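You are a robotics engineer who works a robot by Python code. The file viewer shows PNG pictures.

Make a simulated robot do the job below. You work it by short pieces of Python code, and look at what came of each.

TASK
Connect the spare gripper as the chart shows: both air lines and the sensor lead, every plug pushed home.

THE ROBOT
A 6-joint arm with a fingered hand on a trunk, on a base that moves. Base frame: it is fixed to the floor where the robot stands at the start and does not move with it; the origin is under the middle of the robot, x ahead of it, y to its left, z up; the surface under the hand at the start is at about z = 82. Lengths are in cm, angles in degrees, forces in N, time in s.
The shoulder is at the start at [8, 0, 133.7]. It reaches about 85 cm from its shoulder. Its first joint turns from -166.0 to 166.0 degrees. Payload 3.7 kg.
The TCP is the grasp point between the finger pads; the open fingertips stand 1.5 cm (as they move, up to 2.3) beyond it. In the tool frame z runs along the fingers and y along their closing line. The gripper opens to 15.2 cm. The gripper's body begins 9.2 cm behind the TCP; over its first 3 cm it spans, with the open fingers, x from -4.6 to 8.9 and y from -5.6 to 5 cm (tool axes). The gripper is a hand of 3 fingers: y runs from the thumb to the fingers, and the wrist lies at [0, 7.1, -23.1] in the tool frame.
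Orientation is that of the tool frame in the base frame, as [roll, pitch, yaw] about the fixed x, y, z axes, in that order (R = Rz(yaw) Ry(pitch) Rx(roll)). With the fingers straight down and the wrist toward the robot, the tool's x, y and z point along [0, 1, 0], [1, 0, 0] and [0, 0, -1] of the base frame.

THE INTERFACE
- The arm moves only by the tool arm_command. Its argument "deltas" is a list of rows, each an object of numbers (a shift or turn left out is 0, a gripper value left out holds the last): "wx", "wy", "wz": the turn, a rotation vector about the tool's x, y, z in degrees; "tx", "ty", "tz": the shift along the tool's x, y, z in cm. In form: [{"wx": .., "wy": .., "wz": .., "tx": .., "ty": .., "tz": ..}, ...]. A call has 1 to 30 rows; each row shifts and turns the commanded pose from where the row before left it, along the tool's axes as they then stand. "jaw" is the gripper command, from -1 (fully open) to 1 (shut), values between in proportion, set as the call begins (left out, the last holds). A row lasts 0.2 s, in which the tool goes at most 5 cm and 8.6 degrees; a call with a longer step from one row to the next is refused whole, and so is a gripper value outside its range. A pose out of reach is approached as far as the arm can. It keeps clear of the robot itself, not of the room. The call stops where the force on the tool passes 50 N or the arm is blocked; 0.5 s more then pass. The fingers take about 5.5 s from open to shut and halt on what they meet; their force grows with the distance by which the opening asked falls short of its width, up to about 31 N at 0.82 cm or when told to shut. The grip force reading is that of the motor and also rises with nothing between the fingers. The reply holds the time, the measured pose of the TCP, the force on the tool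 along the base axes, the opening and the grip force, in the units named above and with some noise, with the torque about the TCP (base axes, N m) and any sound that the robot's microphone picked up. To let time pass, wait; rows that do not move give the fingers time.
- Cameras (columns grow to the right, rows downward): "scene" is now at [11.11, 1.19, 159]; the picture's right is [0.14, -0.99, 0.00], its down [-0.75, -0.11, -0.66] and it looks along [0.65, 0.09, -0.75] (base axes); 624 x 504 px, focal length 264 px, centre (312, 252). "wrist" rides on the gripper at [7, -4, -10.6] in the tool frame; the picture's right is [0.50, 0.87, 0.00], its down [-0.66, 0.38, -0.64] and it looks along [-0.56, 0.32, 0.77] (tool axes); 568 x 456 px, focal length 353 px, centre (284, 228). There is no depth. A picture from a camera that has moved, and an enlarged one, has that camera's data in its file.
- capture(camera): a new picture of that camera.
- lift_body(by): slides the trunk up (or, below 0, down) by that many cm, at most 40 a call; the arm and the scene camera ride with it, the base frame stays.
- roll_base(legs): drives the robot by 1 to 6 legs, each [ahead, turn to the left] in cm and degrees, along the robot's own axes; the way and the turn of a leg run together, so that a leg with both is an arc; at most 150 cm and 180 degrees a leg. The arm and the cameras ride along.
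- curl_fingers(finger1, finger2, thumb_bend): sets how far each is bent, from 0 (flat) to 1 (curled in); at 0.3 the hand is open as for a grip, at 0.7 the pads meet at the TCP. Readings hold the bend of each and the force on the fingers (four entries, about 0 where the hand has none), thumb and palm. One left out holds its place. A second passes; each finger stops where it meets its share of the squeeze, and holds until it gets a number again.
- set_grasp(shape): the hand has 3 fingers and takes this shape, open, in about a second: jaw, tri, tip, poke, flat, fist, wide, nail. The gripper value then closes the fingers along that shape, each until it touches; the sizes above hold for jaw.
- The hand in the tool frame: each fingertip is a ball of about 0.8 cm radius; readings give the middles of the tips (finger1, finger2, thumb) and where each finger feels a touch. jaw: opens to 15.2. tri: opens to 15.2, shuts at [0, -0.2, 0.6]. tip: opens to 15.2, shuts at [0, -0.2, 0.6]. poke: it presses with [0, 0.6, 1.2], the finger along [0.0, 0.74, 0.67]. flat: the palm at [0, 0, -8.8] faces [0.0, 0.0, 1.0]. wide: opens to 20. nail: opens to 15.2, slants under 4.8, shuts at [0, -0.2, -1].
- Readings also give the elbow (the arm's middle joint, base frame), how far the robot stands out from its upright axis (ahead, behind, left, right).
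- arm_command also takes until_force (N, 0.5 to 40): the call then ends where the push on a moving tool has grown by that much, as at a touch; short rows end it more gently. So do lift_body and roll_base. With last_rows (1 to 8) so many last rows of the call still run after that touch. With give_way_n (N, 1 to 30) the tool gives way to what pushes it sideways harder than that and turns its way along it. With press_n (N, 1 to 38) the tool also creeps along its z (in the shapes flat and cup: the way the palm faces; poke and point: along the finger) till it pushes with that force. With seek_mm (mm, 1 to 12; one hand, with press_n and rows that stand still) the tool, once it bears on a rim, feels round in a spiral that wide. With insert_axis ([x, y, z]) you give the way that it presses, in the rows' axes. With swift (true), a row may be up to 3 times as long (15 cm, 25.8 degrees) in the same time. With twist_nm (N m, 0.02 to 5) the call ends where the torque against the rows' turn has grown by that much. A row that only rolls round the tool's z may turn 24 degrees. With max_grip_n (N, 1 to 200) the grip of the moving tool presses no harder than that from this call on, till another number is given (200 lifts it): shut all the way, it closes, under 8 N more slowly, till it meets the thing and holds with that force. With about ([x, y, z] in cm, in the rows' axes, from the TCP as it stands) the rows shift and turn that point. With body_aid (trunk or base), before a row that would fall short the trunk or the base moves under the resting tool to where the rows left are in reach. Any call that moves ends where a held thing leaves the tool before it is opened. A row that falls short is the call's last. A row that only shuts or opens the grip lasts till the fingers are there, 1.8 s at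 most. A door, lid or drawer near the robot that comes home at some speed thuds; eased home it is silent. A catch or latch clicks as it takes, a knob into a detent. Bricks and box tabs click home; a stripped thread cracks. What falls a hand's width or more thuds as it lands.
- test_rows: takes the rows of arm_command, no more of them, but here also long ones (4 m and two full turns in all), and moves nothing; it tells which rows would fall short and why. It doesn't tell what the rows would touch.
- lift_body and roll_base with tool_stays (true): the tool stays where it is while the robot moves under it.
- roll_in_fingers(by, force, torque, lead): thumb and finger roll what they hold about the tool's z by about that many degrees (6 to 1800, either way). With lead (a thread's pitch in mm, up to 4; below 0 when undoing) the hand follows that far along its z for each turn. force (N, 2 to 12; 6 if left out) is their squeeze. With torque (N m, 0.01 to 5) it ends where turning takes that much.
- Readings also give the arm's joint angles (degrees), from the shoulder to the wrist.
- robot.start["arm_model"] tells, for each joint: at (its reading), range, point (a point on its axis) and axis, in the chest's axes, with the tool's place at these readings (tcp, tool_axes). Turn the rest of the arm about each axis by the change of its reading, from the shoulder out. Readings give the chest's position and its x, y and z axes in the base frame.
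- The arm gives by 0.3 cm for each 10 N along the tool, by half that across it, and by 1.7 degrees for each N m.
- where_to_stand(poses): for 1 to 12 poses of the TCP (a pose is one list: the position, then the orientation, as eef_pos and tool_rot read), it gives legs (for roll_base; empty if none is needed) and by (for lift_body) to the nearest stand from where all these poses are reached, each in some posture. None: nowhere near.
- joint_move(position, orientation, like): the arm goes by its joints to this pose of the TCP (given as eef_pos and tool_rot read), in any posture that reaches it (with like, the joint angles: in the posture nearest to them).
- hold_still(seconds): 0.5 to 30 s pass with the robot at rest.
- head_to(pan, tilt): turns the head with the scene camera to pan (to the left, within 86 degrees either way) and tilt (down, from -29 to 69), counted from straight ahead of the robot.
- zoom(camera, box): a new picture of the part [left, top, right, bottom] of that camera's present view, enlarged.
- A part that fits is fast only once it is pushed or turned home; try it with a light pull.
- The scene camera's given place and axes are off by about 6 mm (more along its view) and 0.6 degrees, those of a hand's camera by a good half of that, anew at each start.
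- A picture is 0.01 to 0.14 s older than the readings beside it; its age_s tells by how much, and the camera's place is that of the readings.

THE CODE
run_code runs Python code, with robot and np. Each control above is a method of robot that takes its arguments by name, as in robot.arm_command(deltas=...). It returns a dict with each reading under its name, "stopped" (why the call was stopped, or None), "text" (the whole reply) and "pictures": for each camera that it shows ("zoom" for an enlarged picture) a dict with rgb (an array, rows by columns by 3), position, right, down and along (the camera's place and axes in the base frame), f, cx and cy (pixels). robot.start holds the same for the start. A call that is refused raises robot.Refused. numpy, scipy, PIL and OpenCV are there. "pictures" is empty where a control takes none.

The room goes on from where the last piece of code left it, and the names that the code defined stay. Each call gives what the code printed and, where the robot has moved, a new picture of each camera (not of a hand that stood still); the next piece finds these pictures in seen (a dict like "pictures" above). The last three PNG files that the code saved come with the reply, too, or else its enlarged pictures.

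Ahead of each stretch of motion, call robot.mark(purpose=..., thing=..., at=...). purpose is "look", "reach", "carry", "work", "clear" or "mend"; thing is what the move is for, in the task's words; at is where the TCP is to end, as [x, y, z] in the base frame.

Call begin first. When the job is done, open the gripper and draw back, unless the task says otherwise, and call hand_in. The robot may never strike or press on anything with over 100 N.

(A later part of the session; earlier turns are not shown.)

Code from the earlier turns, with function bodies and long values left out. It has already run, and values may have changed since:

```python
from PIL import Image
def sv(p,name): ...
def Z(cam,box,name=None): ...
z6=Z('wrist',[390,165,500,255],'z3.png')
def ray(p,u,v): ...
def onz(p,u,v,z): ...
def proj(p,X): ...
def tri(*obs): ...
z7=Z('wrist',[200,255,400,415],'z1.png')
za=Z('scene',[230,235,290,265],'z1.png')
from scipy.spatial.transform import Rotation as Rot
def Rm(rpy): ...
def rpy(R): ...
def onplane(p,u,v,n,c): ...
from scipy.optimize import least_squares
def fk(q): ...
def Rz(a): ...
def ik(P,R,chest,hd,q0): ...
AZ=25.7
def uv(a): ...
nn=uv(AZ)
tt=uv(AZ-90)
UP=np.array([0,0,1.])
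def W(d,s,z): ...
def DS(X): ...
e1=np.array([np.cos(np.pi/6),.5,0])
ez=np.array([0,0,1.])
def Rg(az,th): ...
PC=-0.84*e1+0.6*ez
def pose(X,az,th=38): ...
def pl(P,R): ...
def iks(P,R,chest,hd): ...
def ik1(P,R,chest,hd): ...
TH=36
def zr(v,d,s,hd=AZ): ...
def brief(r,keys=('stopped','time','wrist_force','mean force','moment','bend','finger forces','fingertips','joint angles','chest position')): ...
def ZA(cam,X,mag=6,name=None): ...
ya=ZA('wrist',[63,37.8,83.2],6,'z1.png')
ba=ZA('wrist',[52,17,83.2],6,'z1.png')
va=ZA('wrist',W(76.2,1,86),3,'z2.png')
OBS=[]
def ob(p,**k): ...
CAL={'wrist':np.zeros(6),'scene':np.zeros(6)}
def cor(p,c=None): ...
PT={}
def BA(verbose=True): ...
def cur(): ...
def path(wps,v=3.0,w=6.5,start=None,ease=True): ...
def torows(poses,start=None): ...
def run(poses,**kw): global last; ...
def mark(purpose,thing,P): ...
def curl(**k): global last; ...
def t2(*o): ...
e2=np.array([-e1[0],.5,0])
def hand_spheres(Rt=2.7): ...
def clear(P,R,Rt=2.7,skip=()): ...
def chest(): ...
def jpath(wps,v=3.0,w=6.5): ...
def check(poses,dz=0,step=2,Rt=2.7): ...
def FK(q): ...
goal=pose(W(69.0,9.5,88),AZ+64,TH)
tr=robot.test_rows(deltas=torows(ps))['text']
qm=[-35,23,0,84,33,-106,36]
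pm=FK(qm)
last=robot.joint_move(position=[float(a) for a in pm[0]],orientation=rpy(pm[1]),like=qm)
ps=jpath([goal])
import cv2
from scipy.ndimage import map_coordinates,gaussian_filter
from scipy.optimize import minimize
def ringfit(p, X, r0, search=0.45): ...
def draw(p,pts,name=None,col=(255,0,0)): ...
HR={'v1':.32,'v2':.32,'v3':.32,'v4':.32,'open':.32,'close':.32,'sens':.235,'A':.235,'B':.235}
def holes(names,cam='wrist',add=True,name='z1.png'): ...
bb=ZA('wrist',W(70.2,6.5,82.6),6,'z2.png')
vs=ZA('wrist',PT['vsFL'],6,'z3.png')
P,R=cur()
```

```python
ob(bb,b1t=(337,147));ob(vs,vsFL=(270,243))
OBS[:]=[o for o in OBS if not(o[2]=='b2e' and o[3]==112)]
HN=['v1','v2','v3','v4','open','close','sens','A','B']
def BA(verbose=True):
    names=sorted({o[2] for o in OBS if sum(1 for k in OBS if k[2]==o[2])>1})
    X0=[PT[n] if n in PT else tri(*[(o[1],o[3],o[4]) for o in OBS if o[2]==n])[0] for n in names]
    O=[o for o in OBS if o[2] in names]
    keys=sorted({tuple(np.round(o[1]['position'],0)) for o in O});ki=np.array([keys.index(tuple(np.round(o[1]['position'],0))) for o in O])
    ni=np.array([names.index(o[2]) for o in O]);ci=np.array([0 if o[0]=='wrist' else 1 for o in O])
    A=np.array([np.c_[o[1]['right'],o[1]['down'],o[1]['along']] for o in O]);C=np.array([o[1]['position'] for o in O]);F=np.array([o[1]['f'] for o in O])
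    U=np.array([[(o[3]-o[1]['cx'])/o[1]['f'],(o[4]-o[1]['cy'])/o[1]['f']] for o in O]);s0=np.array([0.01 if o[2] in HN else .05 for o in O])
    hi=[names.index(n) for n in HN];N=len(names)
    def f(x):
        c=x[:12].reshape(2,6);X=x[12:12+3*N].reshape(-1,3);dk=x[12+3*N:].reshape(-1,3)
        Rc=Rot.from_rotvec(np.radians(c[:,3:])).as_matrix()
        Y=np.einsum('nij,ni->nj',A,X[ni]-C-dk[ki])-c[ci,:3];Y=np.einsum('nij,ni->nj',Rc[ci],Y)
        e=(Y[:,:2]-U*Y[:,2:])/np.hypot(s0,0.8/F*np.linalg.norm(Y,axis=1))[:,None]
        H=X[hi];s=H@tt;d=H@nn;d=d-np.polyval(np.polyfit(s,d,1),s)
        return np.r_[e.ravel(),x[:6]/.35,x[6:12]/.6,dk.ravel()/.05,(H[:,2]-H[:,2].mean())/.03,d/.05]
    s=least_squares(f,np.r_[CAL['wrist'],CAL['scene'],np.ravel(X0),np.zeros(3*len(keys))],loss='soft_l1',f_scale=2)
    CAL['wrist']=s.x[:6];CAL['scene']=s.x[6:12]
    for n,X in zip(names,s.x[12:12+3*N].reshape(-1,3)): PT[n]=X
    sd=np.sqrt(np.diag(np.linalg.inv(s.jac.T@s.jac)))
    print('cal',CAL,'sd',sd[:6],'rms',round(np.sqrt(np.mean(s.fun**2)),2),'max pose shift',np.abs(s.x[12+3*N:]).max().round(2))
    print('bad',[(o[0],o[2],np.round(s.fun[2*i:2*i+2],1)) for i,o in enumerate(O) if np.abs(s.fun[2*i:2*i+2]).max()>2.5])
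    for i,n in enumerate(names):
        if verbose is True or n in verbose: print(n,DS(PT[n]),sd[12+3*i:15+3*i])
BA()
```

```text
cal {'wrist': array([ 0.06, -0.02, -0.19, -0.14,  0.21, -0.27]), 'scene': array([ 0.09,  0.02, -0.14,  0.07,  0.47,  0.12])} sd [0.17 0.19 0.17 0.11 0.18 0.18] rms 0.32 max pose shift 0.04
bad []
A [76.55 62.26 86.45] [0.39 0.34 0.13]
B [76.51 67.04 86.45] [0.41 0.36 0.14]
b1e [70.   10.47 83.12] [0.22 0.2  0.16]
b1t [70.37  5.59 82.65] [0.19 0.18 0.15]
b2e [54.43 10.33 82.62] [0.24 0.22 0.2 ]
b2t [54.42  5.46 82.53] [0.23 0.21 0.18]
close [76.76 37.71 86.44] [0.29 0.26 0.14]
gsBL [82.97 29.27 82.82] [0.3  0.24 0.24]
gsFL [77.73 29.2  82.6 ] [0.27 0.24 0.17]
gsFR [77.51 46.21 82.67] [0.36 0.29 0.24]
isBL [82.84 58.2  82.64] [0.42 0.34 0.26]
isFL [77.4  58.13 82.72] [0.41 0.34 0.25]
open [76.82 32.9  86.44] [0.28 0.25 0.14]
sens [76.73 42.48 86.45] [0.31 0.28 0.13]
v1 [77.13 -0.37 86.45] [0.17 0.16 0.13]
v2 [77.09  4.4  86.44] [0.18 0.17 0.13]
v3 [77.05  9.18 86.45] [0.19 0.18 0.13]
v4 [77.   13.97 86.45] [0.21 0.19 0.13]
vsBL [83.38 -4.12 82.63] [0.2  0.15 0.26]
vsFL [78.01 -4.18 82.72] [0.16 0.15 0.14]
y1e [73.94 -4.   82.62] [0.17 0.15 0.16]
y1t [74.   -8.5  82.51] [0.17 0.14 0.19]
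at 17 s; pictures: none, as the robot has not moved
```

```python
AZN=26.2
SK=['rp','Lp','rt','rc','Lc','rb','Lb','Lr','rr']
SH={'k':np.array([.175,1.4,.1,.6,.65,.6,2.4,3.2,.25]),'a':np.array([.29,1.1,.18,.65,.7,.65,2.7,3.5,.27])}
def axv(az,el): return uv(az)*np.cos(np.radians(el))+UP*np.sin(np.radians(el))
def plugpts(q,O,a,sh):
    rp,Lp,rt,rc,Lc,rb,Lb,Lr,rr=sh
    c=q['position']-O;cx=c@a;w=c-cx*a;D=np.linalg.norm(w);w=w/D;b=np.cross(a,w)
    P=[];Tn=[]
    def side(x0,x1,r,n):
        ph=np.arccos(r/D)
        for sg_ in (1,-1):
            for x in np.linspace(x0,x1,n): P.append(O+x*a+r*(np.cos(ph)*w+sg_*np.sin(ph)*b));Tn.append(a)
    def arc(x,r,a0,a1,n):
        for ph in np.radians(np.linspace(a0,a1,n)):
            P.append(O+x*a+r*(np.cos(ph)*w+np.sin(ph)*b));Tn.append(-np.sin(ph)*w+np.cos(ph)*b)
    side(.3,Lp-.3,rp,12);side(-Lc+.1,-.1,rc,8);side(-Lb+.15,-Lc-.15,rb,14)
    arc(-.02,rc-.02,-75,75,16);arc(-Lc,rc-.02,-75,75,16)
    if cx>Lp: arc(Lp,rt,130,230,6)
    else: arc(Lp,rt,-50,50,6)
    arc(-Lb,rb-.03,-75,75,12);arc(-Lr,rr,-50,50,4)
    P=np.array(P);U=proj(q,P);V=proj(q,P+.01*np.array(Tn))-U;V/=np.linalg.norm(V,axis=1)[:,None]
    return U,np.c_[-V[:,1],V[:,0]]
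def tealmask(rgb):
    h=cv2.cvtColor(cv2.GaussianBlur(rgb.astype(np.uint8),(5,5),0),cv2.COLOR_RGB2HSV)
    m=((h[...,0]>75)&(h[...,0]<97)&(h[...,1]>70)&(h[...,2]>18)).astype(np.uint8)
    return cv2.dilate(cv2.morphologyEx(m,cv2.MORPH_OPEN,np.ones((5,5))),np.ones((13,13)))
def plugfit(pics,O,az,el,kind,free_shape=False,prior=None,ks=(14,8,5,3,3),name='z1.png'):
    x=np.r_[O,az,el,SH[kind]];x0=x.copy();Q=[cor(p) for p in pics]
    IM=[gaussian_filter(np.sqrt(p['rgb'].astype(float))*16,(1,1,0)) for p in pics];MK=[tealmask(p['rgb']) for p in pics]
    for k in ks:
        tg=[]
        for q,im,mk in zip(Q,IM,MK):
            U,N=plugpts(q,x[:3],axv(x[3],x[4]),x[5:]);o=np.arange(-k-1,k+1.01,.25)
            S=U[:,None]+o[None,:,None]*N[:,None]
            v=np.stack([map_coordinates(im[...,c],[S[...,1]-.5,S[...,0]-.5],order=1,mode='nearest') for c in range(3)],-1)
            g=np.linalg.norm(v[:,8:]-v[:,:-8],axis=-1);oo=o[4:-4]
            g=g*(1-map_coordinates(mk,[S[:,4:-4,1],S[:,4:-4,0]],order=0,mode='constant',cval=1))
            j=(g*np.exp(-.5*(oo/(1.2*k))**2)).argmax(1);gm=g[np.arange(len(j)),j]
            w=np.clip((gm-3)/12,0,1)*(1-map_coordinates(mk,[U[:,1],U[:,0]],order=0,mode='constant',cval=1))
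            tg.append((U+oo[j][:,None]*N,N,w))
        def f(y):
            r=[(((plugpts(q,y[:3],axv(y[3],y[4]),y[5:])[0]-t)*N).sum(1)*w) for q,(t,N,w) in zip(Q,tg)]
            r.append((y[5:]-x0[5:])/(.1 if free_shape else 1e-4));r.append((y[:5]-x0[:5])/[2,2,2,30,30])
            if prior: r.append(prior(y[:3],axv(y[3],y[4])))
            return np.concatenate(r)
        s=least_squares(f,x,loss='cauchy',f_scale=max(1,k/3),x_scale=np.r_[.01,.01,.01,.5,.5,np.ones(9)*.01]);x=s.x
    ims=[draw(p,np.vstack([plugpts(q,x[:3],axv(x[3],x[4]),x[5:])[0]+d for d in ([0,0],[-1,0],[0,-1],[-1,-1])])) for p,q in zip(pics,Q)]
    Image.fromarray(np.hstack(ims)).save(name)
    nw=sum((t[2]>0).sum() for t in tg);m=sum(len(t[2]) for t in tg)
    print('plug',DS(x[:3]),'az-AZ',round(x[3]-AZ,1),'el',round(x[4],1),'n',nw,'rms',round(np.sqrt((s.fun[:m]**2).sum()/max(nw,1)),2),dict(zip(SK,np.round(x[5:],3).tolist())) if free_shape else '')
    return x
xb=plugfit([bb,z7,za,va],W(70.28,7.0,82.63),AZ+86,0,'k',True,name='z1.png')
xy=plugfit([ya,z6],W(73.98,-7.4,82.6),AZ+89,0,'a',True,name='z2.png')
xb2=plugfit([ba,z7],W(54.42,6.9,82.6),AZ+90,0,'k',True,name='z3.png')
```

```text
Traceback (most recent call last):
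  File "code26", line 53, in <module>
    xb=plugfit([bb,z7,za,va],W(70.28,7.0,82.63),AZ+86,0,'k',True,name='z1.png')
  File "code26", line 49, in plugfit
    Image.fromarray(np.hstack(ims)).save(name)
                    ~~~~~~~~~^^^^^
ValueError: all the input array dimensions except for the concatenation axis must match exactly, but along dimension 0, the array at index 0 has size 456 and the array at index 2 has size 504
at 17 s; pictures: none, as the robot has not moved
```

```python
_draw=draw
def draw(p,pts,name=None,col=(255,0,0)):
    im=_draw(p,pts,name,col);return np.pad(im,((0,504-im.shape[0]),(0,0),(0,0)))
xb=plugfit([bb,z7,va],W(70.28,7.0,82.63),AZ+86,0,'k',True,name='z1.png')
xy=plugfit([ya,z6],W(73.98,-7.4,82.6),AZ+89,0,'a',True,name='z2.png')
xb2=plugfit([ba,z7],W(54.42,6.9,82.6),AZ+90,0,'k',True,name='z3.png')
```

```text
plug [70.37  6.98 82.62] az-AZ 88.9 el -2.2 n 276 rms 1.12 {'rp': 0.119, 'Lp': 1.286, 'rt': 0.07, 'rc': 0.605, 'Lc': 0.71, 'rb': 0.671, 'Lb': 2.613, 'Lr': 3.269, 'rr': 0.349}
plug [73.86 -7.67 82.83] az-AZ 91.3 el 3.5 n 238 rms 1.24 {'rp': 0.118, 'Lp': 0.865, 'rt': 0.145, 'rc': 0.631, 'Lc': 0.717, 'rb': 0.635, 'Lb': 2.77, 'Lr': 3.608, 'rr': 0.262}
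plug [54.39  6.82 82.6 ] az-AZ 90.9 el -2.4 n 242 rms 1.02 {'rp': 0.033, 'Lp': 1.395, 'rt': -0.147, 'rc': 0.67, 'Lc': 0.706, 'rb': 0.624, 'Lb': 2.666, 'Lr': 3.471, 'rr': 0.25}
at 17 s; pictures: z1.png, z2.png, z3.png
```

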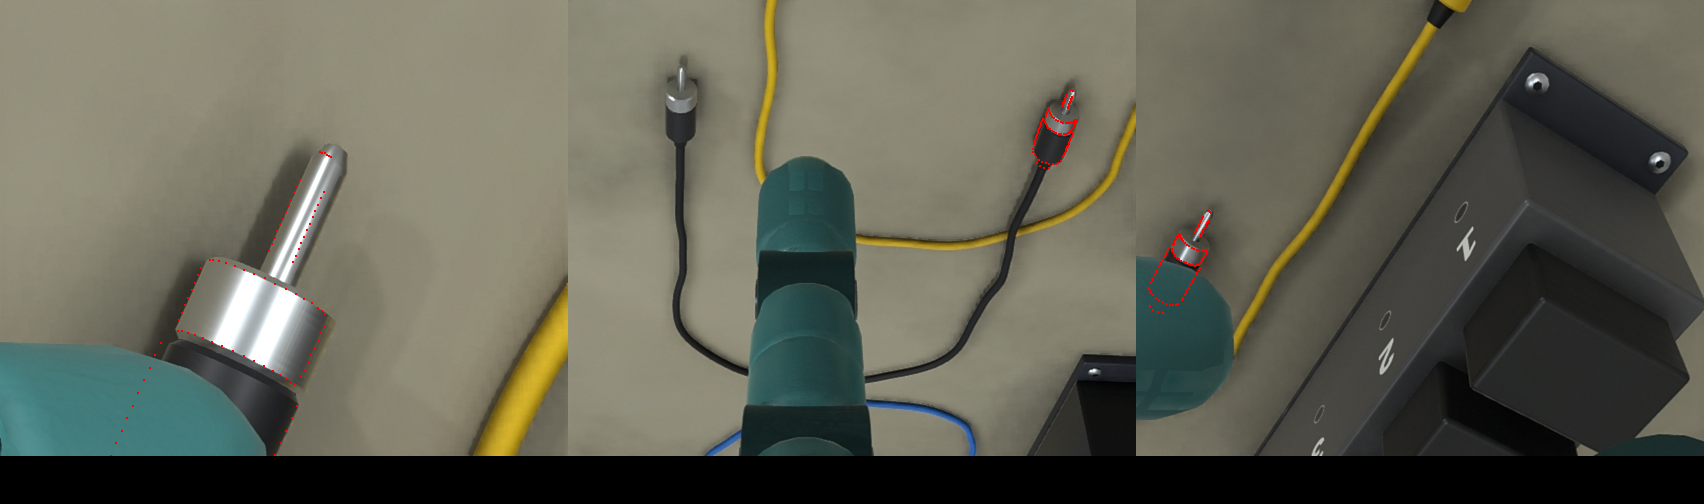

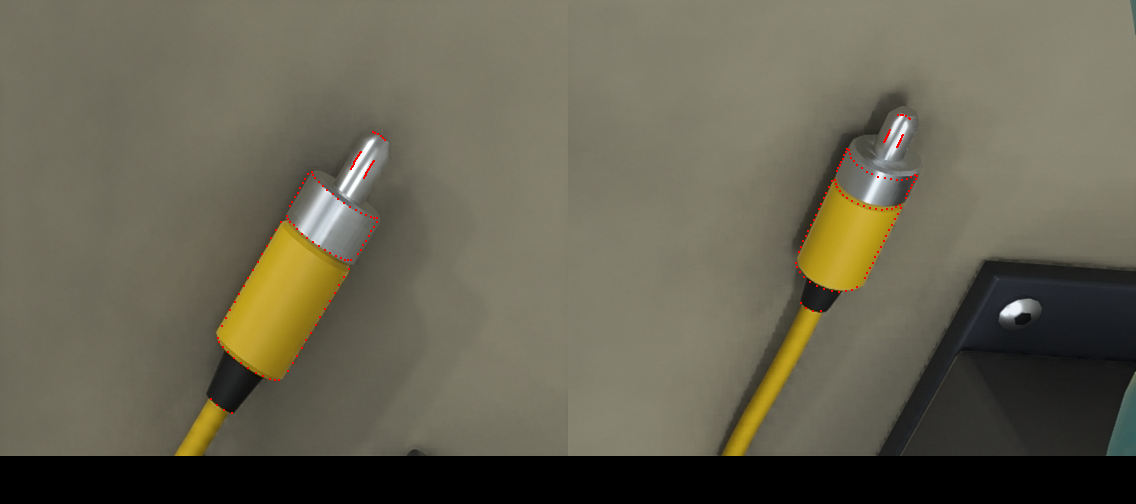

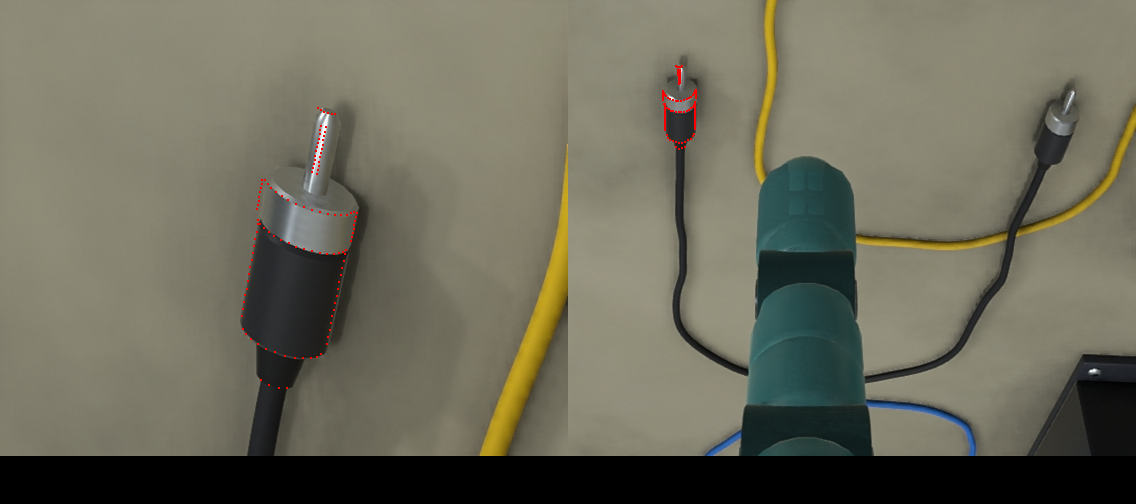

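```python
SH={'k':np.array([.175,1.4,.1,.65,.7,.64,2.7,3.5,.25]),'a':np.array([.29,1.0,.16,.65,.7,.64,2.75,3.55,.27])}
def setgrip(tth,tf2):
    global PC,LV
    tth=np.array(tth,float);tf2=np.array(tf2,float);PC=(tth+tf2)/2;LV=(tth-tf2)/np.linalg.norm(tth-tf2)
def Rg(az,th):
    c,s=np.cos(np.radians(th)),np.sin(np.radians(th))
    F=c*e1+s*ez;F=F-LV*(F@LV);F/=np.linalg.norm(F)
    return np.c_[uv(az),uv(az+90),UP]@np.c_[F,LV,np.cross(F,LV)].T
def tips():
    P,R=cur();return np.array([DS(P+R@np.array(t)) for t in last['fingertips']])
mark('reach','sensor lead plug',W(70.37,8.8,83.5))
curl(finger2=0.625,thumb_bend=0.612)
setgrip([0,-1.45,0.2],1.85*e2+0.6*ez)
g=pose(W(70.37,8.8,82.8),AZ+89,TH)
print([DS(g[0]+g[1]@np.array(t)) for t in last['fingertips']],ik1(*g,*chest()),clear(*g,2.4))
ps=jpath([pose(W(70.3,8.9,84.5),AZ+89,TH)]);check(ps,step=1,Rt=2.4)
```

```text
DS [69.07  9.09 88.85] [160.0, -30.4, 124.9] {'stopped': None, 'time': 17.6, 'wrist_force': [0.1, -0.1, 0.5], 'mean force': [-0.06, -0.13, 0.03], 'moment': [-0.04, -0.02, 0.04], 'bend': [1.0, 0.62, 0.62], 'finger forces': [0.0, 0.0, 0.0, 0.0, 0.2, 0.0], 'fingertips': [[-1.81, -1.08, -4.67], [-2.03, 1.19, 0.62], [0.02, -1.95, 0.09]], 'joint angles': [-20.8, 14.4, 0.0, 80.7, 34.2, -108.2, 13.1], 'chest position': [38.62, -20.09, 142.99]}
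[array([69.49, 12.78, 86.08]), array([72.27,  9.03, 82.71]), array([68.48,  9.01, 82.69])] (array([-22.39,  22.5 ,   0.  ,  57.9 ,  20.82, -99.01, -17.36]), np.float64(3.22456076393082e-14)) ((1.6, 'f2J2', 'valve'), (-0.7, 'thtip'))
0 [69.3  9.4 87.6] [ -21.   15.   79.   33. -108.   10.] 0.0 ((4.2, 'f2J2', 'valve'), (4.4, 'thtip'))
1 [69.8  9.2 86.9] [ -21.   17.   75.   30. -107.    4.] 0.0 ((3.3, 'f2J2', 'valve'), (3.5, 'thtip'))
2 [70.1  9.1 86.1] [ -22.   18.   72.   27. -106.   -2.] 0.0 ((2.7, 'f2J2', 'valve'), (2.7, 'thtip'))
3 [70.3  9.  85.4] [ -22.   19.   68.   25. -105.   -8.] 0.0 ((2.1, 'f2J2', 'valve'), (2.0, 'thtip'))
4 [70.3  8.9 84.9] [ -22.   20.   66.   23. -104.  -12.] 0.0 ((1.8, 'f2J2', 'valve'), (1.4, 'thtip'))
5 [70.3  8.9 84.6] [ -22.   21.   64.   22. -104.  -15.] 0.0 ((1.7, 'f2J2', 'valve'), (1.1, 'thtip'))
6 [70.3  8.9 84.5] [ -22.   21.   64.   21. -103.  -16.] 0.0 ((1.6, 'f2J2', 'valve'), (1.0, 'thtip'))
every row is in reach
at 18 s; pictures: scene, wrist
```

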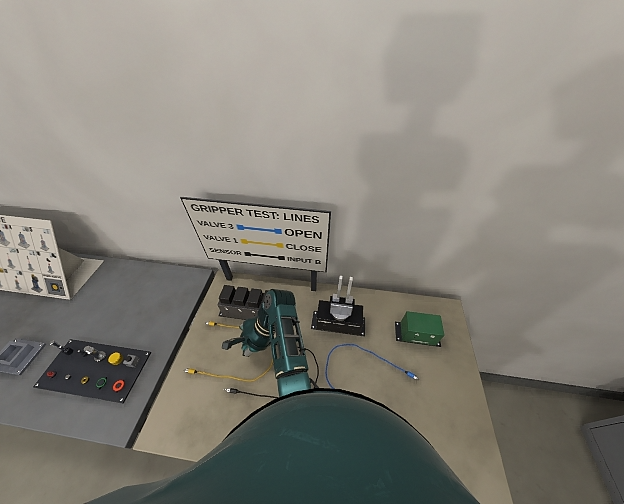

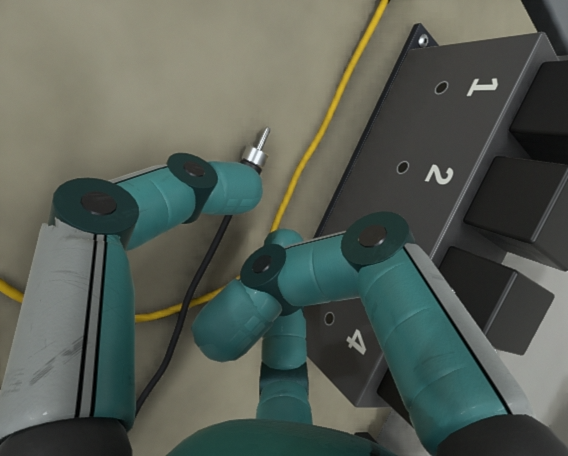

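```python
print([DS(onz(cor(seen['wrist']),u,v,82.2)) for u,v in [(303,162),(284,203),(273,235)]],[DS(onz(cor(za),u,v,82.2)) for u,v in [(380,404),(430,392),(480,378),(530,367)]])
run(ps)
print(tips())
bc=ZA('wrist',W(70.37,8,82.6),3.5,'z1.png')
draw(bc,plugpts(cor(bc),W(70.37,7.0,82.62),axv(AZ+89,0),SH['k'])[0],'z2.png');
```

```text
[array([73.83,  6.24, 82.2 ]), array([73.8 ,  8.98, 82.2 ]), array([74.04, 11.07, 82.2 ])] [array([73.61,  6.9 , 82.2 ]), array([73.61,  8.71, 82.2 ]), array([73.69, 10.56, 82.2 ]), array([73.65, 12.39, 82.2 ])]
DS [70.01  8.37 85.26] [152.4, -25.7, 152.6] {'stopped': None, 'time': 19.3, 'wrist_force': [0.0, 0.6, 0.6], 'moment': [0.02, 0.0, -0.01], 'bend': [1.0, 0.62, 0.62], 'finger forces': [0.0, 0.1, 0.1, 0.0, 0.1, 0.1], 'fingertips': [[-1.81, -1.08, -4.67], [-2.03, 1.19, 0.62], [0.02, -1.95, 0.09]], 'joint angles': [-22.1, 21.7, 0.0, 62.8, 21.4, -103.3, -16.3], 'chest position': [38.62, -20.07, 142.99]}
  extra {"joints allow a turn about the tool's z of": [180.0, -150.0]}
  err [-0.02 -0.09 -0.01] [-0.01  0.49  0.24]
[[69.44 12.81 87.75]
 [72.18  9.02 84.38]
 [68.39  9.02 84.38]]
at 19 s; pictures: scene, wrist, z1.png, z2.png
```

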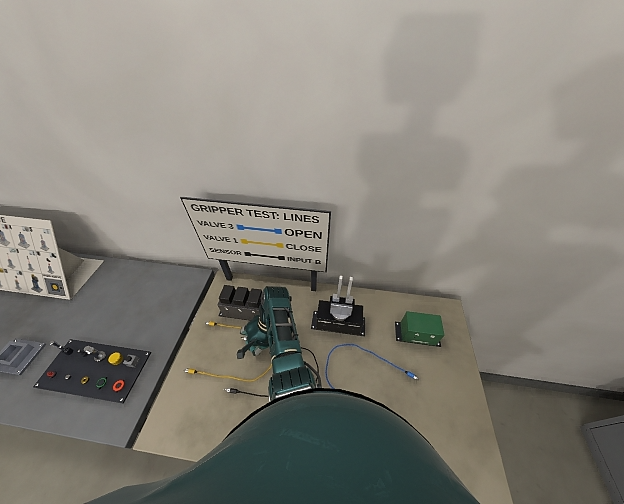

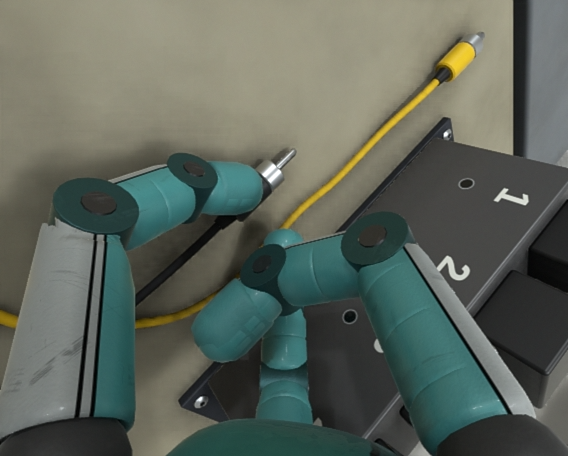

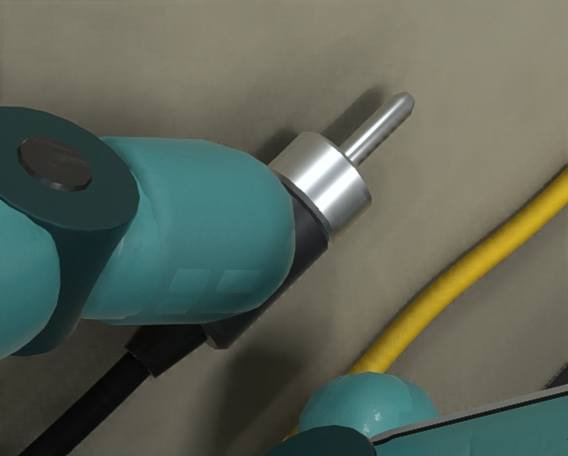

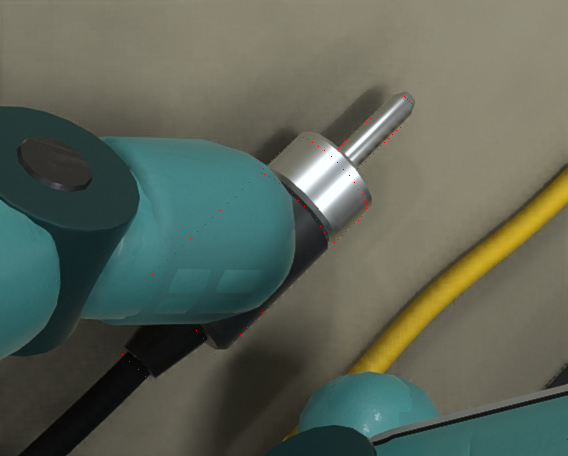

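```python
P,R=cur();print([proj(cor(bc),P+R@np.array(t)) for t in last['fingertips']])
holes(['v1','v3'],name='z3.png')
ob(bc,b1t=(408,98))
ps=path([pose(W(70.35,8.8,83.3),AZ+89,TH)],v=.6,ease=False)
ps+=path([pose(W(70.35,8.8,82.5),AZ+89,TH)],v=.14,ease=False,start=ps[-1])
run(ps,until_force=3);print(tips())
if last['stopped'] and tips()[1:,2].mean()<83.2:
    curl(finger2=0.7,thumb_bend=0.69);print(last['text']);print(tips())
bc=ZA('wrist',W(70.37,8,82.6),3.5,'z1.png')
```

```text
[array([149.35, 731.78]), array([366.32, 424.67]), array([204.68, 222.45])]
v1 [257.75 225.04] [-0.09 -0.05  0.35] 59.9
v3 [263.47 206.11] [-0.1  -0.07  0.35] 55.3
DS [70.32  8.53 83.95] [152.0, -25.1, 152.2] {'stopped': "stopped in row 6: the force on the tool changed by as much as was asked; the commanded pose now lies on the row's line, as far along as the tool got", 'time': 21.2, 'wrist_force': [-0.9, -0.2, 1.7], 'moment': [0.0, -0.03, 0.01], 'bend': [1.0, 0.62, 0.62], 'finger forces': [0.0, 2.6, 0.1, 0.0, 0.1, 0.0], 'fingertips': [[-1.81, -1.08, -4.67], [-1.9, 1.03, 0.66], [-0.01, -1.75, -0.11]], 'joint angles': [-22.3, 22.3, 0.0, 59.1, 20.8, -99.7, -16.9], 'chest position': [38.59, -20.16, 143.0]}
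  extra {'touch': [None, [-2.16, 0.58, 1.69], None], "joints allow a turn about the tool's z of": [180.0, -150.0], 'stopped in row 6': "the force on the tool changed by as much as was asked; the commanded pose now lies on the row's line, as far along as the tool got"}
  err [0.24 0.17 0.68] [ 0.04 -0.21 -0.33]
[[69.68 12.95 86.46]
 [72.3   9.15 83.05]
 [68.86  9.24 83.29]]
DS [70.03  8.42 83.89] [151.8, -25.1, 152.4] {'stopped': None, 'time': 22.1, 'wrist_force': [-2.1, -0.5, 5.6], 'mean force': [-0.32, -0.3, 3.74], 'moment': [-0.02, -0.1, -0.02], 'bend': [1.0, 0.63, 0.7], 'finger forces': [0.1, 14.9, 0.0, 0.0, 9.5, 0.0], 'fingertips': [[-1.81, -1.08, -4.67], [-1.75, 1.01, 0.88], [-0.03, -0.7, 0.27]], 'joint angles': [-22.3, 22.2, 0.0, 59.3, 20.8, -99.8, -16.9], 'chest position': [38.41, -20.1, 143.0]}
  extra {'touch': [None, [-1.46, 0.51, 1.32], [-0.56, -0.44, 1.08]]}
time: 22.1
eef_pos: [66.76, 22.78, 83.89]
tool_rot: [151.8, -25.1, 152.4]
wrist_force: [-2.1, -0.5, 5.6]
mean force: [-0.32, -0.3, 3.74]
moment: [-0.02, -0.1, -0.02]
width: 3.81
gripper_force: 11.7
shape: fingers
bend: [1.0, 0.63, 0.7]
finger forces: [0.1, 14.9, 0.0, 0.0, 9.5, 0.0]
fingertips: [[-1.81, -1.08, -4.67], [-1.75, 1.01, 0.88], [-0.03, -0.7, 0.27]]
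touch: [-, [-1.46, 0.51, 1.32], [-0.56, -0.44, 1.08]]
joint angles: [-22.3, 22.2, 0.0, 59.3, 20.8, -99.8, -16.9]
elbow: [56.37, -4.78, 112.61]
trunk travel left (down, up): [-79.1, 4.9]
robot x, y, heading: [38.66, -20.55, 25.7]
stands out: [52.0, 26.8, 30.4, 30.4]
chest position: [38.41, -20.1, 143.0]
chest axes: [[0.9022, 0.4313, 0.001], [-0.4313, 0.9022, 0.0002], [-0.0008, -0.0006, 1.0]]
head pan, tilt: [8.2, 48.8]
[[69.4  12.85 86.39]
 [71.95  8.81 82.88]
 [69.51  8.55 83.36]]
at 22 s; pictures: scene, wrist, z3.png, z1.png
```

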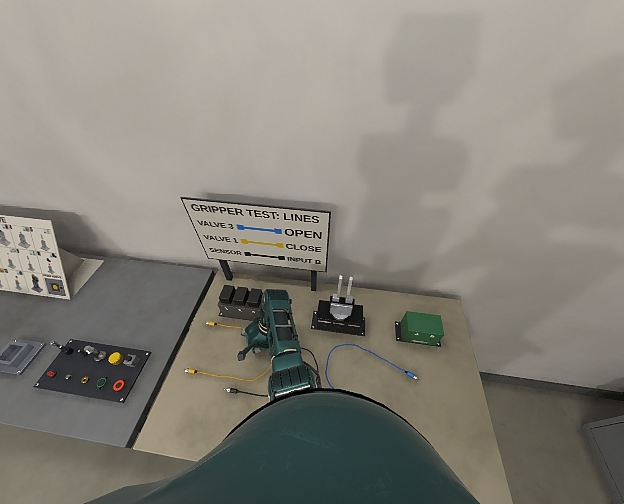

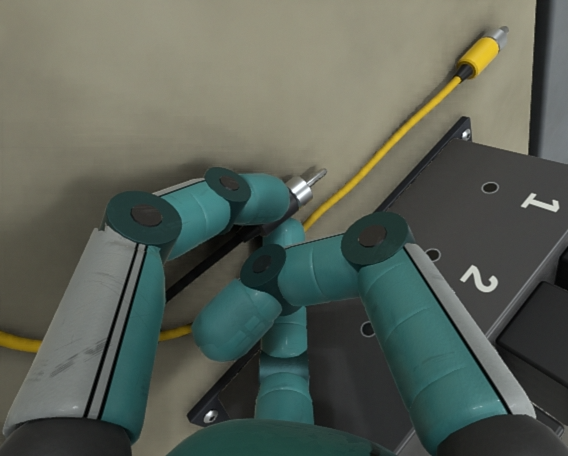

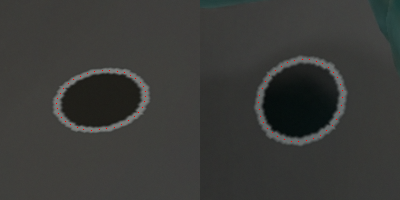

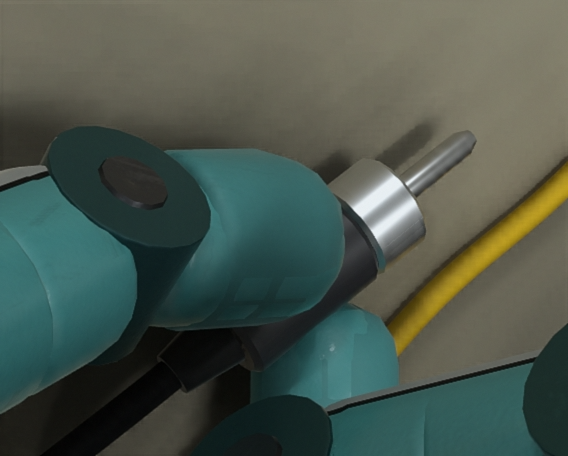

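```python
def touches():
    P,R=cur();return [None if t is None else DS(P+R@np.array(t)) for t in last.get('touch',[])]
print(touches())
BA(['v1','b1t','sens'])
def init2(p,tip,rear,kind,ztip,zrear):
    q=cor(p);A=onz(q,*tip,ztip);B=onz(q,*rear,zrear);a=(A-B)/np.linalg.norm(A-B)
    print('len',np.linalg.norm(A-B))
    return A-a*SH[kind][1],np.degrees(np.arctan2(a[1],a[0])),np.degrees(np.arcsin(a[2]))
O,az,el=init2(bc,(472,136),(173,374),'k',82.65,82.65);print(DS(O),az-AZ)
bd=ZA('wrist',O-0.8*axv(az,el),5)
x=plugfit([bd],O,az,el,'k',ks=(7,5,4,3,3))
```

```text
[None, array([71.45,  8.53, 82.44]), array([70.14,  8.36, 82.6 ])]
cal {'wrist': array([ 0.05, -0.02, -0.29, -0.1 ,  0.13, -0.22]), 'scene': array([ 0.05,  0.1 , -0.24,  0.07,  0.5 ,  0.2 ])} sd [0.14 0.16 0.14 0.1  0.16 0.15] rms 0.34 max pose shift 0.05
bad []
b1t [70.3   5.57 82.66] [0.13 0.14 0.14]
sens [76.59 42.46 86.47] [0.23 0.21 0.13]
v1 [77.07 -0.4  86.47] [0.11 0.12 0.13]
len 4.9976346761127
[71.31  6.56 82.65] 80.86181465925942
plug [71.31  6.58 82.64] az-AZ 81.4 el 0.1 n 74 rms 1.04
at 22 s; pictures: z1.png
```

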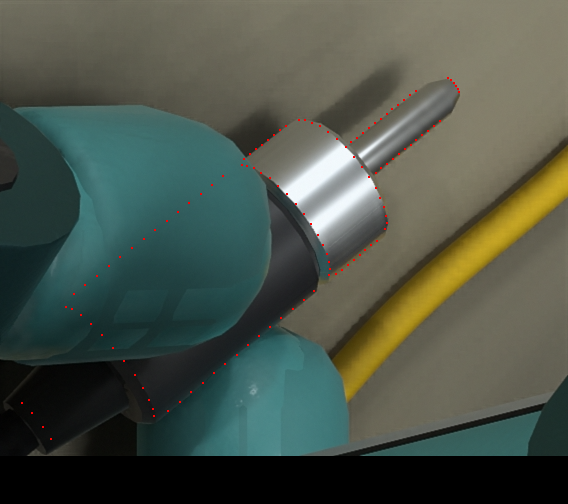

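```python
def sethold(x,kind):
    global HO,HA,KIND
    P,R=cur();HO=R.T@(x[:3]-P);HA=R.T@axv(x[3],x[4]);KIND=kind
    print('in hand',HO,HA)
def hand_for(tip,az=AZN,el=0):
    L=LV-HA*(LV@HA);L/=np.linalg.norm(L);a=axv(az,el);l=uv(az+90)
    R=np.c_[a,l,np.cross(a,l)]@np.c_[HA,L,np.cross(HA,L)].T
    return tip-R@(HO+HA*SH[KIND][1]),R
NV=uv(AZN)
sethold(x,'k')
g=hand_for(PT['sens']-2.2*NV)
ps=jpath([pose(W(70.2,9.3,85.2),AZ+82,TH),pose(W(69,14,87.8),AZ+52,TH),pose(W(68.5,28,88),AZ+20,TH),g],v=2.6,w=6)
check(ps,Rt=2)
def go(ps,mincl=0.8,Rt=2.2,**kw):
    rows=torows(ps);t=robot.test_rows(deltas=rows[:30])['text'].split('\n')[0]
    c=min(clear(*p,Rt)[0] for p in ps)
    if not t.startswith('every') or c[0]<mincl: print('NOT RUN',t,c);return None
    return run(ps,**kw)
```

```text
in hand [0.12 1.2  2.27] [0.64 0.49 0.6 ]
0 [70.2  9.  84.1] [ -22.   20.   64.   22. -102.  -13.] 0.0 ((2.1, 'f2J2', 'valve'), (0.8, 'thtip'))
2 [70.4 10.1 86.2] [ -22.   15.   77.   25. -104.    0.] 0.0 ((3.0, 'f2J2', 'valve'), (2.8, 'thtip'))
4 [70.1 11.7 87.2] [ -21.   10.   87.   27. -103.   12.] 0.0 ((4.5, 'f2J2', 'valve'), (3.9, 'thtip'))
6 [68.9 14.2 87.8] [ -20.    4.   95.   28. -101.   23.] 0.0 ((6.0, 'f2tip', 'valve'), (4.5, 'thtip'))
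8 [68.4 18.7 87.9] [-16.  -1. 102.  28. -99.  30.] 0.0 ((7.6, 'f2tip', 'valve'), (4.5, 'thtip'))
10 [68.2 23.7 88. ] [ -9.  -5. 106.  28. -97.  34.] 0.0 ((8.2, 'f2tip', 'gblock'), (4.6, 'thtip'))
12 [68.6 28.6 88. ] [ -2.  -7. 108.  28. -96.  36.] 0.0 ((6.7, 'f2tip', 'gblock'), (4.6, 'thtip'))
14 [69.4 33.5 87.8] [  7.  -6. 107.  28. -97.  34.] 0.0 ((6.2, 'f2tip', 'gblock'), (4.4, 'thtip'))
16 [70.  38.4 87.3] [ 16.  -4. 104.  28. -98.  29.] 0.0 ((5.6, 'f2tip', 'gblock'), (3.9, 'thtip'))
18 [70.5 41.4 87. ] [ 21.  -2. 101.  28. -99.  25.] 0.0 ((5.1, 'f1J2', 'gblock'), (3.6, 'thtip'))
19 [70.6 41.9 87. ] [  22.   -2.  100.   28. -100.   24.] 0.0 ((5.1, 'f1J2', 'gblock'), (3.6, 'thtip'))
every row is in reach
at 22 s; pictures: scene, wrist
```

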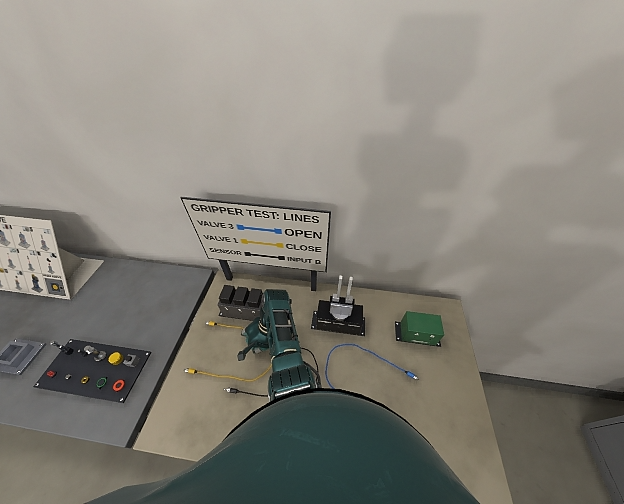

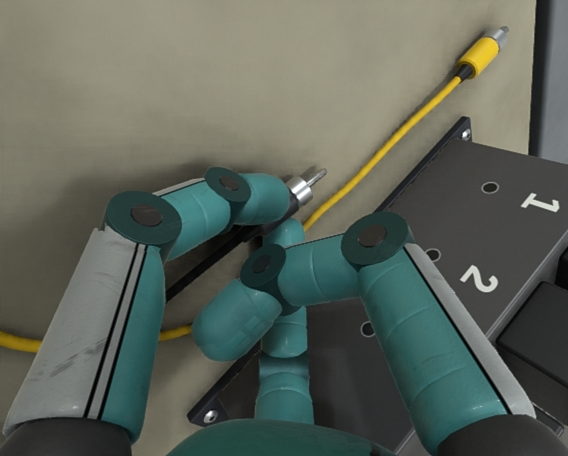

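```python
mark('carry','sensor lead plug to SENSOR',g[0])
go(ps);print(touches())
P,R=cur();bd=ZA('wrist',P+R@(HO+0.5*HA),3.5,'z1.png')
```

```text
DS [69.61 12.29 88.44] [151.8, -25.2, 120.4] {'stopped': 'stopped in row 7: the held thing left the tool; the commanded pose is now the measured one', 'time': 23.7, 'wrist_force': [-0.3, 0.3, -0.5], 'moment': [0.0, 0.03, 0.0], 'bend': [1.0, 0.67, 0.7], 'finger forces': [0.1, 0.1, 0.1, 0.0, 0.0, 0.0], 'fingertips': [[-1.81, -1.08, -4.67], [-1.13, 0.75, 0.68], [0.0, -0.52, 0.14]], 'joint angles': [-21.0, 7.1, 0.0, 91.2, 27.9, -102.0, 18.6], 'chest position': [38.65, -20.07, 142.93]}
  extra {"joints allow a turn about the tool's z of": [140.0, -190.0], 'stopped in row 7': 'the held thing left the tool; the commanded pose is now the measured one'}
  err [ -1.36 -29.25   0.71] [ 0.   -0.35 48.85]
[]
at 24 s; pictures: scene, wrist, z1.png
```

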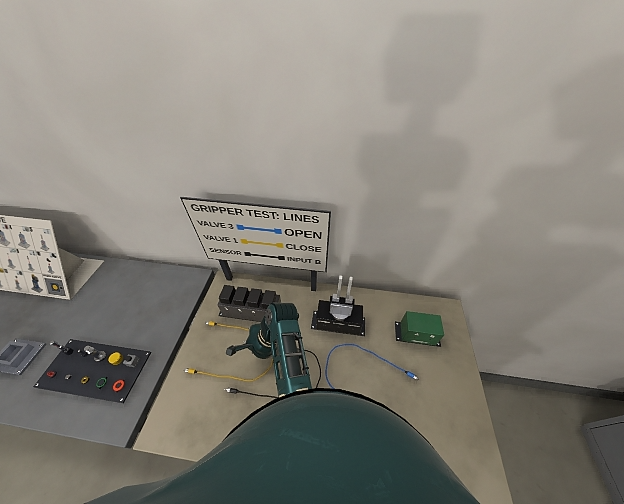

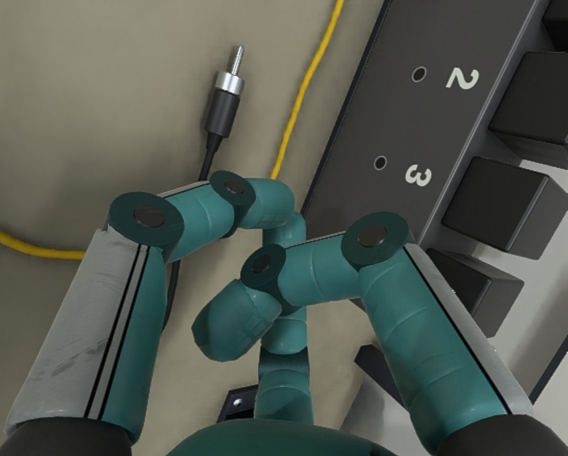

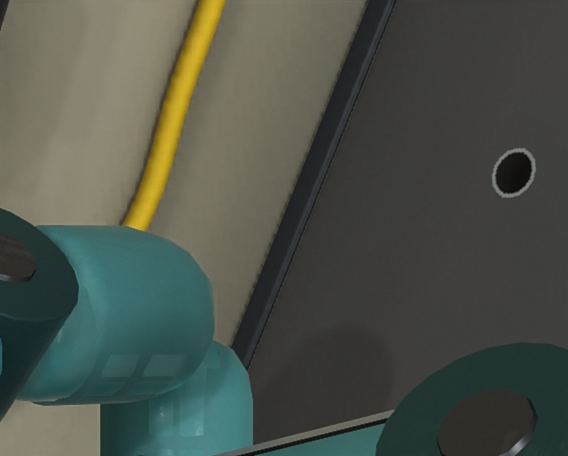

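```python
w=seen['wrist']
O,az,el=init2(w,(240,46),(211,150),'k',82.65,82.65);print(DS(O),az-AZ)
bd=ZA('wrist',O-0.8*axv(az,el),3.8)
xb=plugfit([bd],O,az,el,'k',ks=(7,5,4,3,3),prior=lambda O,a:np.array([(O[2]-82.65)/.01,a[2]/.01]))
holes(['v2','v3'],name='z0.png')
f1=Z('wrist',[200,160,320,256],'z2.png');f2=Z('wrist',[180,240,340,368],'z3.png')
P,R=cur();print([proj(cor(f1),P+R@np.array(t)) for t in last['fingertips']],[proj(cor(f2),P+R@np.array(t)) for t in last['fingertips']],f1['f'],f2['f'])
```

```text
len 4.879387974145894
[69.15  8.05 82.65] 91.70314800959576
plug [69.24  8.04 82.6 ] az-AZ 87.8 el -5.5 n 119 rms 0.94 
v2 [275.31 252.19] [0.05 0.14 0.35] 58.8
v3 [274.9  243.18] [0.05 0.12 0.36] 57.7
[array([ 76.74, 795.53]), array([384.8 , 302.89]), array([317.92, 190.81])] [array([128.54, 312.85]), array([359.6 , -56.66]), array([ 309.44, -140.72])] 1669.9 1252.5
at 24 s; pictures: z0.png, z2.png, z3.png
```

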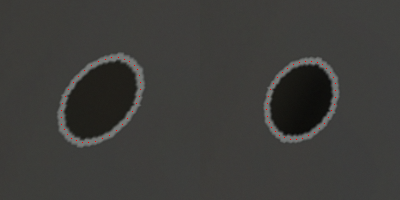

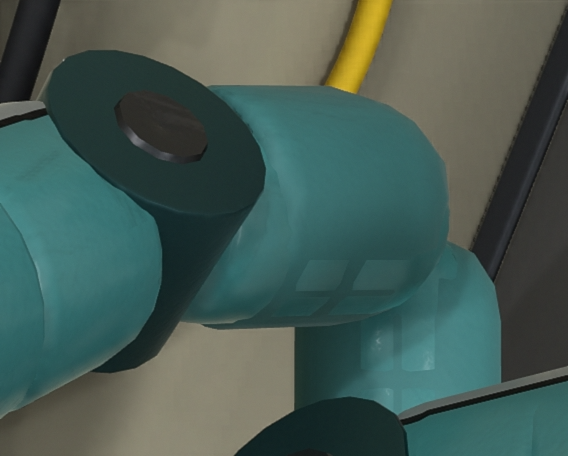

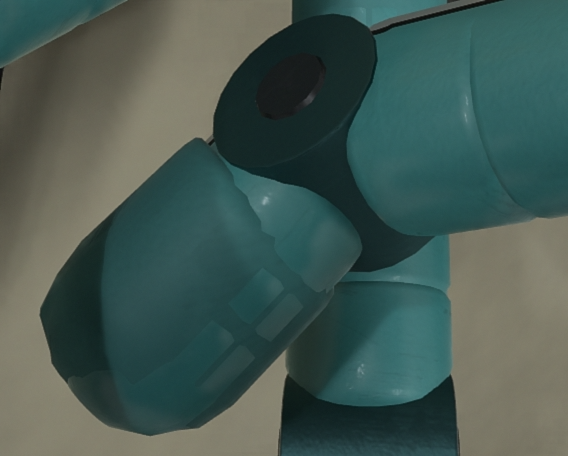

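```python
# add the fingertips as known points for the hand camera's offset
P,R=cur()
TIPOBS=[({a:b for a,b in f1.items() if a!='rgb'},P+R@np.array(last['fingertips'][2]),np.array([331,205.]),np.array([8,8.])),
        ({a:b for a,b in f1.items() if a!='rgb'},P+R@np.array(last['fingertips'][1]),np.array([398,340.]),np.array([8,25.]))]
import inspect
_ls=least_squares
def BA2(verbose=True):
    global least_squares
    def ls(f,x0,**k): return _ls(lambda x:np.r_[f(x),np.concatenate([(proj(cor(p,x[:6]),X)-u)/s for p,X,u,s in TIPOBS])],x0,**k)
    least_squares=ls
    try: BA(verbose)
    finally: least_squares=_ls
BA2(['v1','b1t','sens','y1e'])
O,az,el=init2(w,(240,46),(211,150),'k',82.8,82.8);print(DS(O),az-AZ)
mark('mend','sensor lead plug',O-1.8*axv(az,0))
curl(finger2=0.615,thumb_bend=0.61)
setgrip([0,-1.3,0.0],2.0*e2+0.7*ez)
ps=jpath([pose(O-1.8*axv(az,0)+UP*1.9,az,TH)]);check(ps,Rt=2.4)
go(ps);print(tips())
bc=ZA('wrist',O-1*axv(az,0),3.5)
draw(bc,plugpts(cor(bc),O,axv(az,0),SH['k'])[0],'z1.png');
```

```text
cal {'wrist': array([-0.07, -0.12, -0.29, -0.12,  0.17, -0.21]), 'scene': array([-0.02,  0.16, -0.3 ,  0.06,  0.55,  0.19])} sd [0.06 0.06 0.13 0.09 0.15 0.13] rms 0.38 max pose shift 0.08
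bad []
b1t [70.22  5.56 82.59] [0.08 0.07 0.11]
sens [76.51 42.47 86.41] [0.16 0.13 0.1 ]
v1 [76.99 -0.42 86.41] [0.06 0.06 0.09]
y1e [73.8  -4.06 82.57] [0.09 0.06 0.13]
len 4.803058537458818
[68.93  8.05 82.8 ] 91.70110692070755
DS [69.61 12.27 88.42] [151.9, -25.2, 120.5] {'stopped': None, 'time': 24.7, 'wrist_force': [-0.1, -0.5, -0.1], 'mean force': [-0.05, 0.04, -0.06], 'moment': [-0.01, -0.02, -0.04], 'bend': [1.0, 0.61, 0.62], 'finger forces': [0.0, 0.1, 0.1, 0.1, 0.0, 0.0], 'fingertips': [[-1.81, -1.08, -4.67], [-2.16, 1.19, 0.64], [-0.05, -1.85, 0.05]], 'joint angles': [-21.0, 7.1, 0.0, 91.1, 27.9, -102.0, 18.4], 'chest position': [38.65, -20.04, 142.93]}
0 [69.8 12.6 87.4] [ -21.    7.   90.   27. -102.   16.] 0.0 ((4.8, 'f2tip', 'valve'), (3.8, 'thtip'))
2 [69.9 11.5 86.4] [ -22.   10.   85.   24. -102.    3.] 0.0 ((4.0, 'f2J2', 'valve'), (2.7, 'thtip'))
4 [69.5 10.4 85.4] [ -23.   12.   79.   21. -102.   -9.] 0.0 ((3.4, 'f2J2', 'valve'), (1.6, 'thtip'))
6 [69.1  9.9 84.8] [ -23.   14.   76.   19. -102.  -16.] 0.0 ((3.4, 'f2J2', 'valve'), (1.0, 'thtip'))
7 [69.   9.8 84.7] [ -23.   14.   76.   18. -102.  -17.] 0.0 ((3.4, 'f2J2', 'valve'), (0.9, 'thtip'))
every row is in reach
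DS [68.58  9.52 85.23] [146.9, -21.0, 156.1] {'stopped': None, 'time': 26.8, 'wrist_force': [1.1, -0.3, -0.3], 'moment': [0.02, -0.02, 0.02], 'bend': [1.0, 0.61, 0.62], 'finger forces': [0.0, 0.0, 0.0, 0.0, 0.0, 0.0], 'fingertips': [[-1.81, -1.08, -4.67], [-2.16, 1.19, 0.64], [-0.05, -1.85, 0.05]], 'joint angles': [-23.0, 14.2, 0.0, 75.2, 18.1, -102.3, -17.1], 'chest position': [38.66, -20.02, 142.93]}
  extra {"joints allow a turn about the tool's z of": [190.0, -140.0]}
  err [ 0.09  0.14 -0.13] [-0.09 -0.14 -0.11]
[[67.82 13.96 87.68]
 [70.94 10.22 84.56]
 [67.21 10.26 84.23]]
at 27 s; pictures: scene, wrist, z1.png
```

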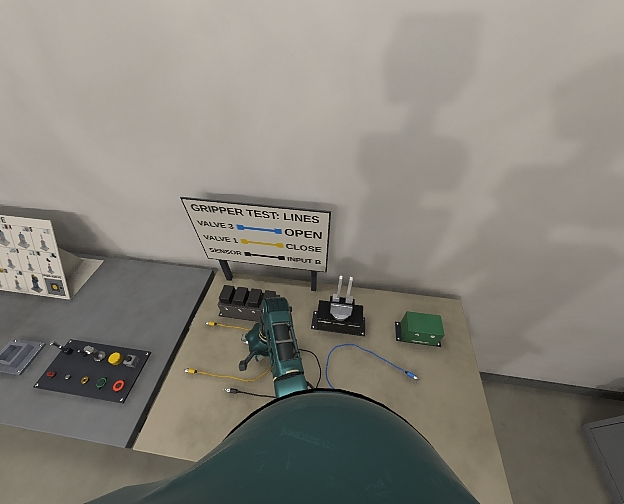

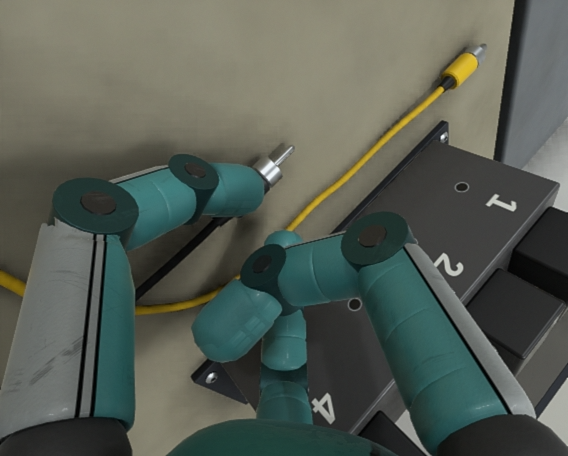

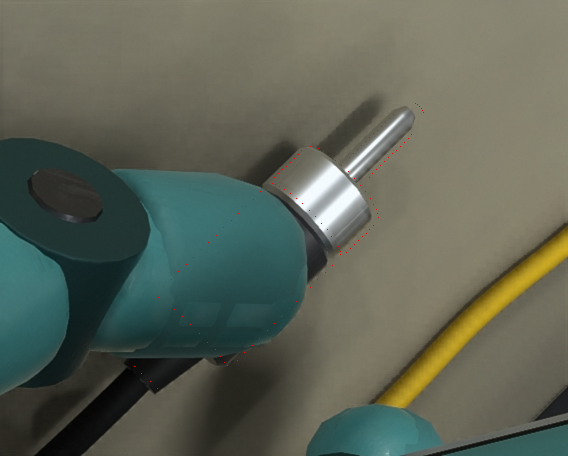

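```python
X,e=tri((cor(w),240,46),(cor(bc),410,112));print(DS(X),e)
O,az,el=init2(bc,(410,112),(140,378),'k',82.62,82.62);print(DS(O),az-AZ)
G=O-1.8*axv(az,0)
go(path([pose(G+UP*0.9,az,TH)],v=.5,ease=False),max_grip_n=6);print(tips())
P,R=cur()
last=robot.arm_command(deltas=[{}]*6,press_n=7,insert_axis=[float(a) for a in R.T@-UP]);brief(last);print(tips(),touches())
```

```text
[69.07  6.61 82.5 ] [0.029, 0.029]
len 4.90018759381504
[69.03  8.09 82.62] 91.69580225147878
DS [68.63  9.33 84.4 ] [147.0, -21.1, 156.2] {'stopped': None, 'time': 27.9, 'wrist_force': [-0.5, 0.5, -0.5], 'moment': [-0.04, 0.02, 0.02], 'bend': [1.0, 0.61, 0.61], 'finger forces': [0.0, 0.0, 0.0, 0.1, 0.0, 0.0], 'fingertips': [[-1.81, -1.08, -4.67], [-2.16, 1.19, 0.64], [0.03, -1.83, -0.07]], 'joint angles': [-23.2, 14.6, 0.0, 72.3, 18.1, -99.9, -17.5], 'chest position': [38.66, -20.04, 142.93]}
  extra {"joints allow a turn about the tool's z of": [190.0, -140.0]}
  err [ 0.04 -0.09  0.22] [-0.13 -0.01  0.03]
[[67.89 13.76 86.85]
 [70.99 10.02 83.73]
 [67.2  10.07 83.54]]
DS [68.5   9.24 83.63] [146.6, -21.0, 156.3] {'stopped': None, 'time': 29.4, 'wrist_force': [0.9, 0.4, 6.1], 'mean force': [-0.42, -0.47, 3.2], 'moment': [-0.07, 0.01, -0.03], 'bend': [1.0, 0.62, 0.61], 'finger forces': [0.0, 3.1, 0.0, 0.1, 3.8, 0.0], 'fingertips': [[-1.81, -1.08, -4.67], [-2.11, 1.2, 0.56], [-0.02, -1.48, -0.52]], 'joint angles': [-23.3, 14.9, 0.0, 70.1, 18.0, -98.0, -18.1], 'chest position': [38.58, -20.22, 142.96]}
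  extra {'touch': [None, [-2.18, 0.72, 1.42], [-0.29, -4.04, -0.64]], "joints allow a turn about the tool's z of": [190.0, -140.0]}
[[67.73 13.68 86.07]
 [70.82  9.94 83.05]
 [67.27 10.14 83.27]] [None, array([70.69,  9.67, 82.11]), array([65.45, 11.41, 81.95])]
at 29 s; pictures: scene, wrist
```

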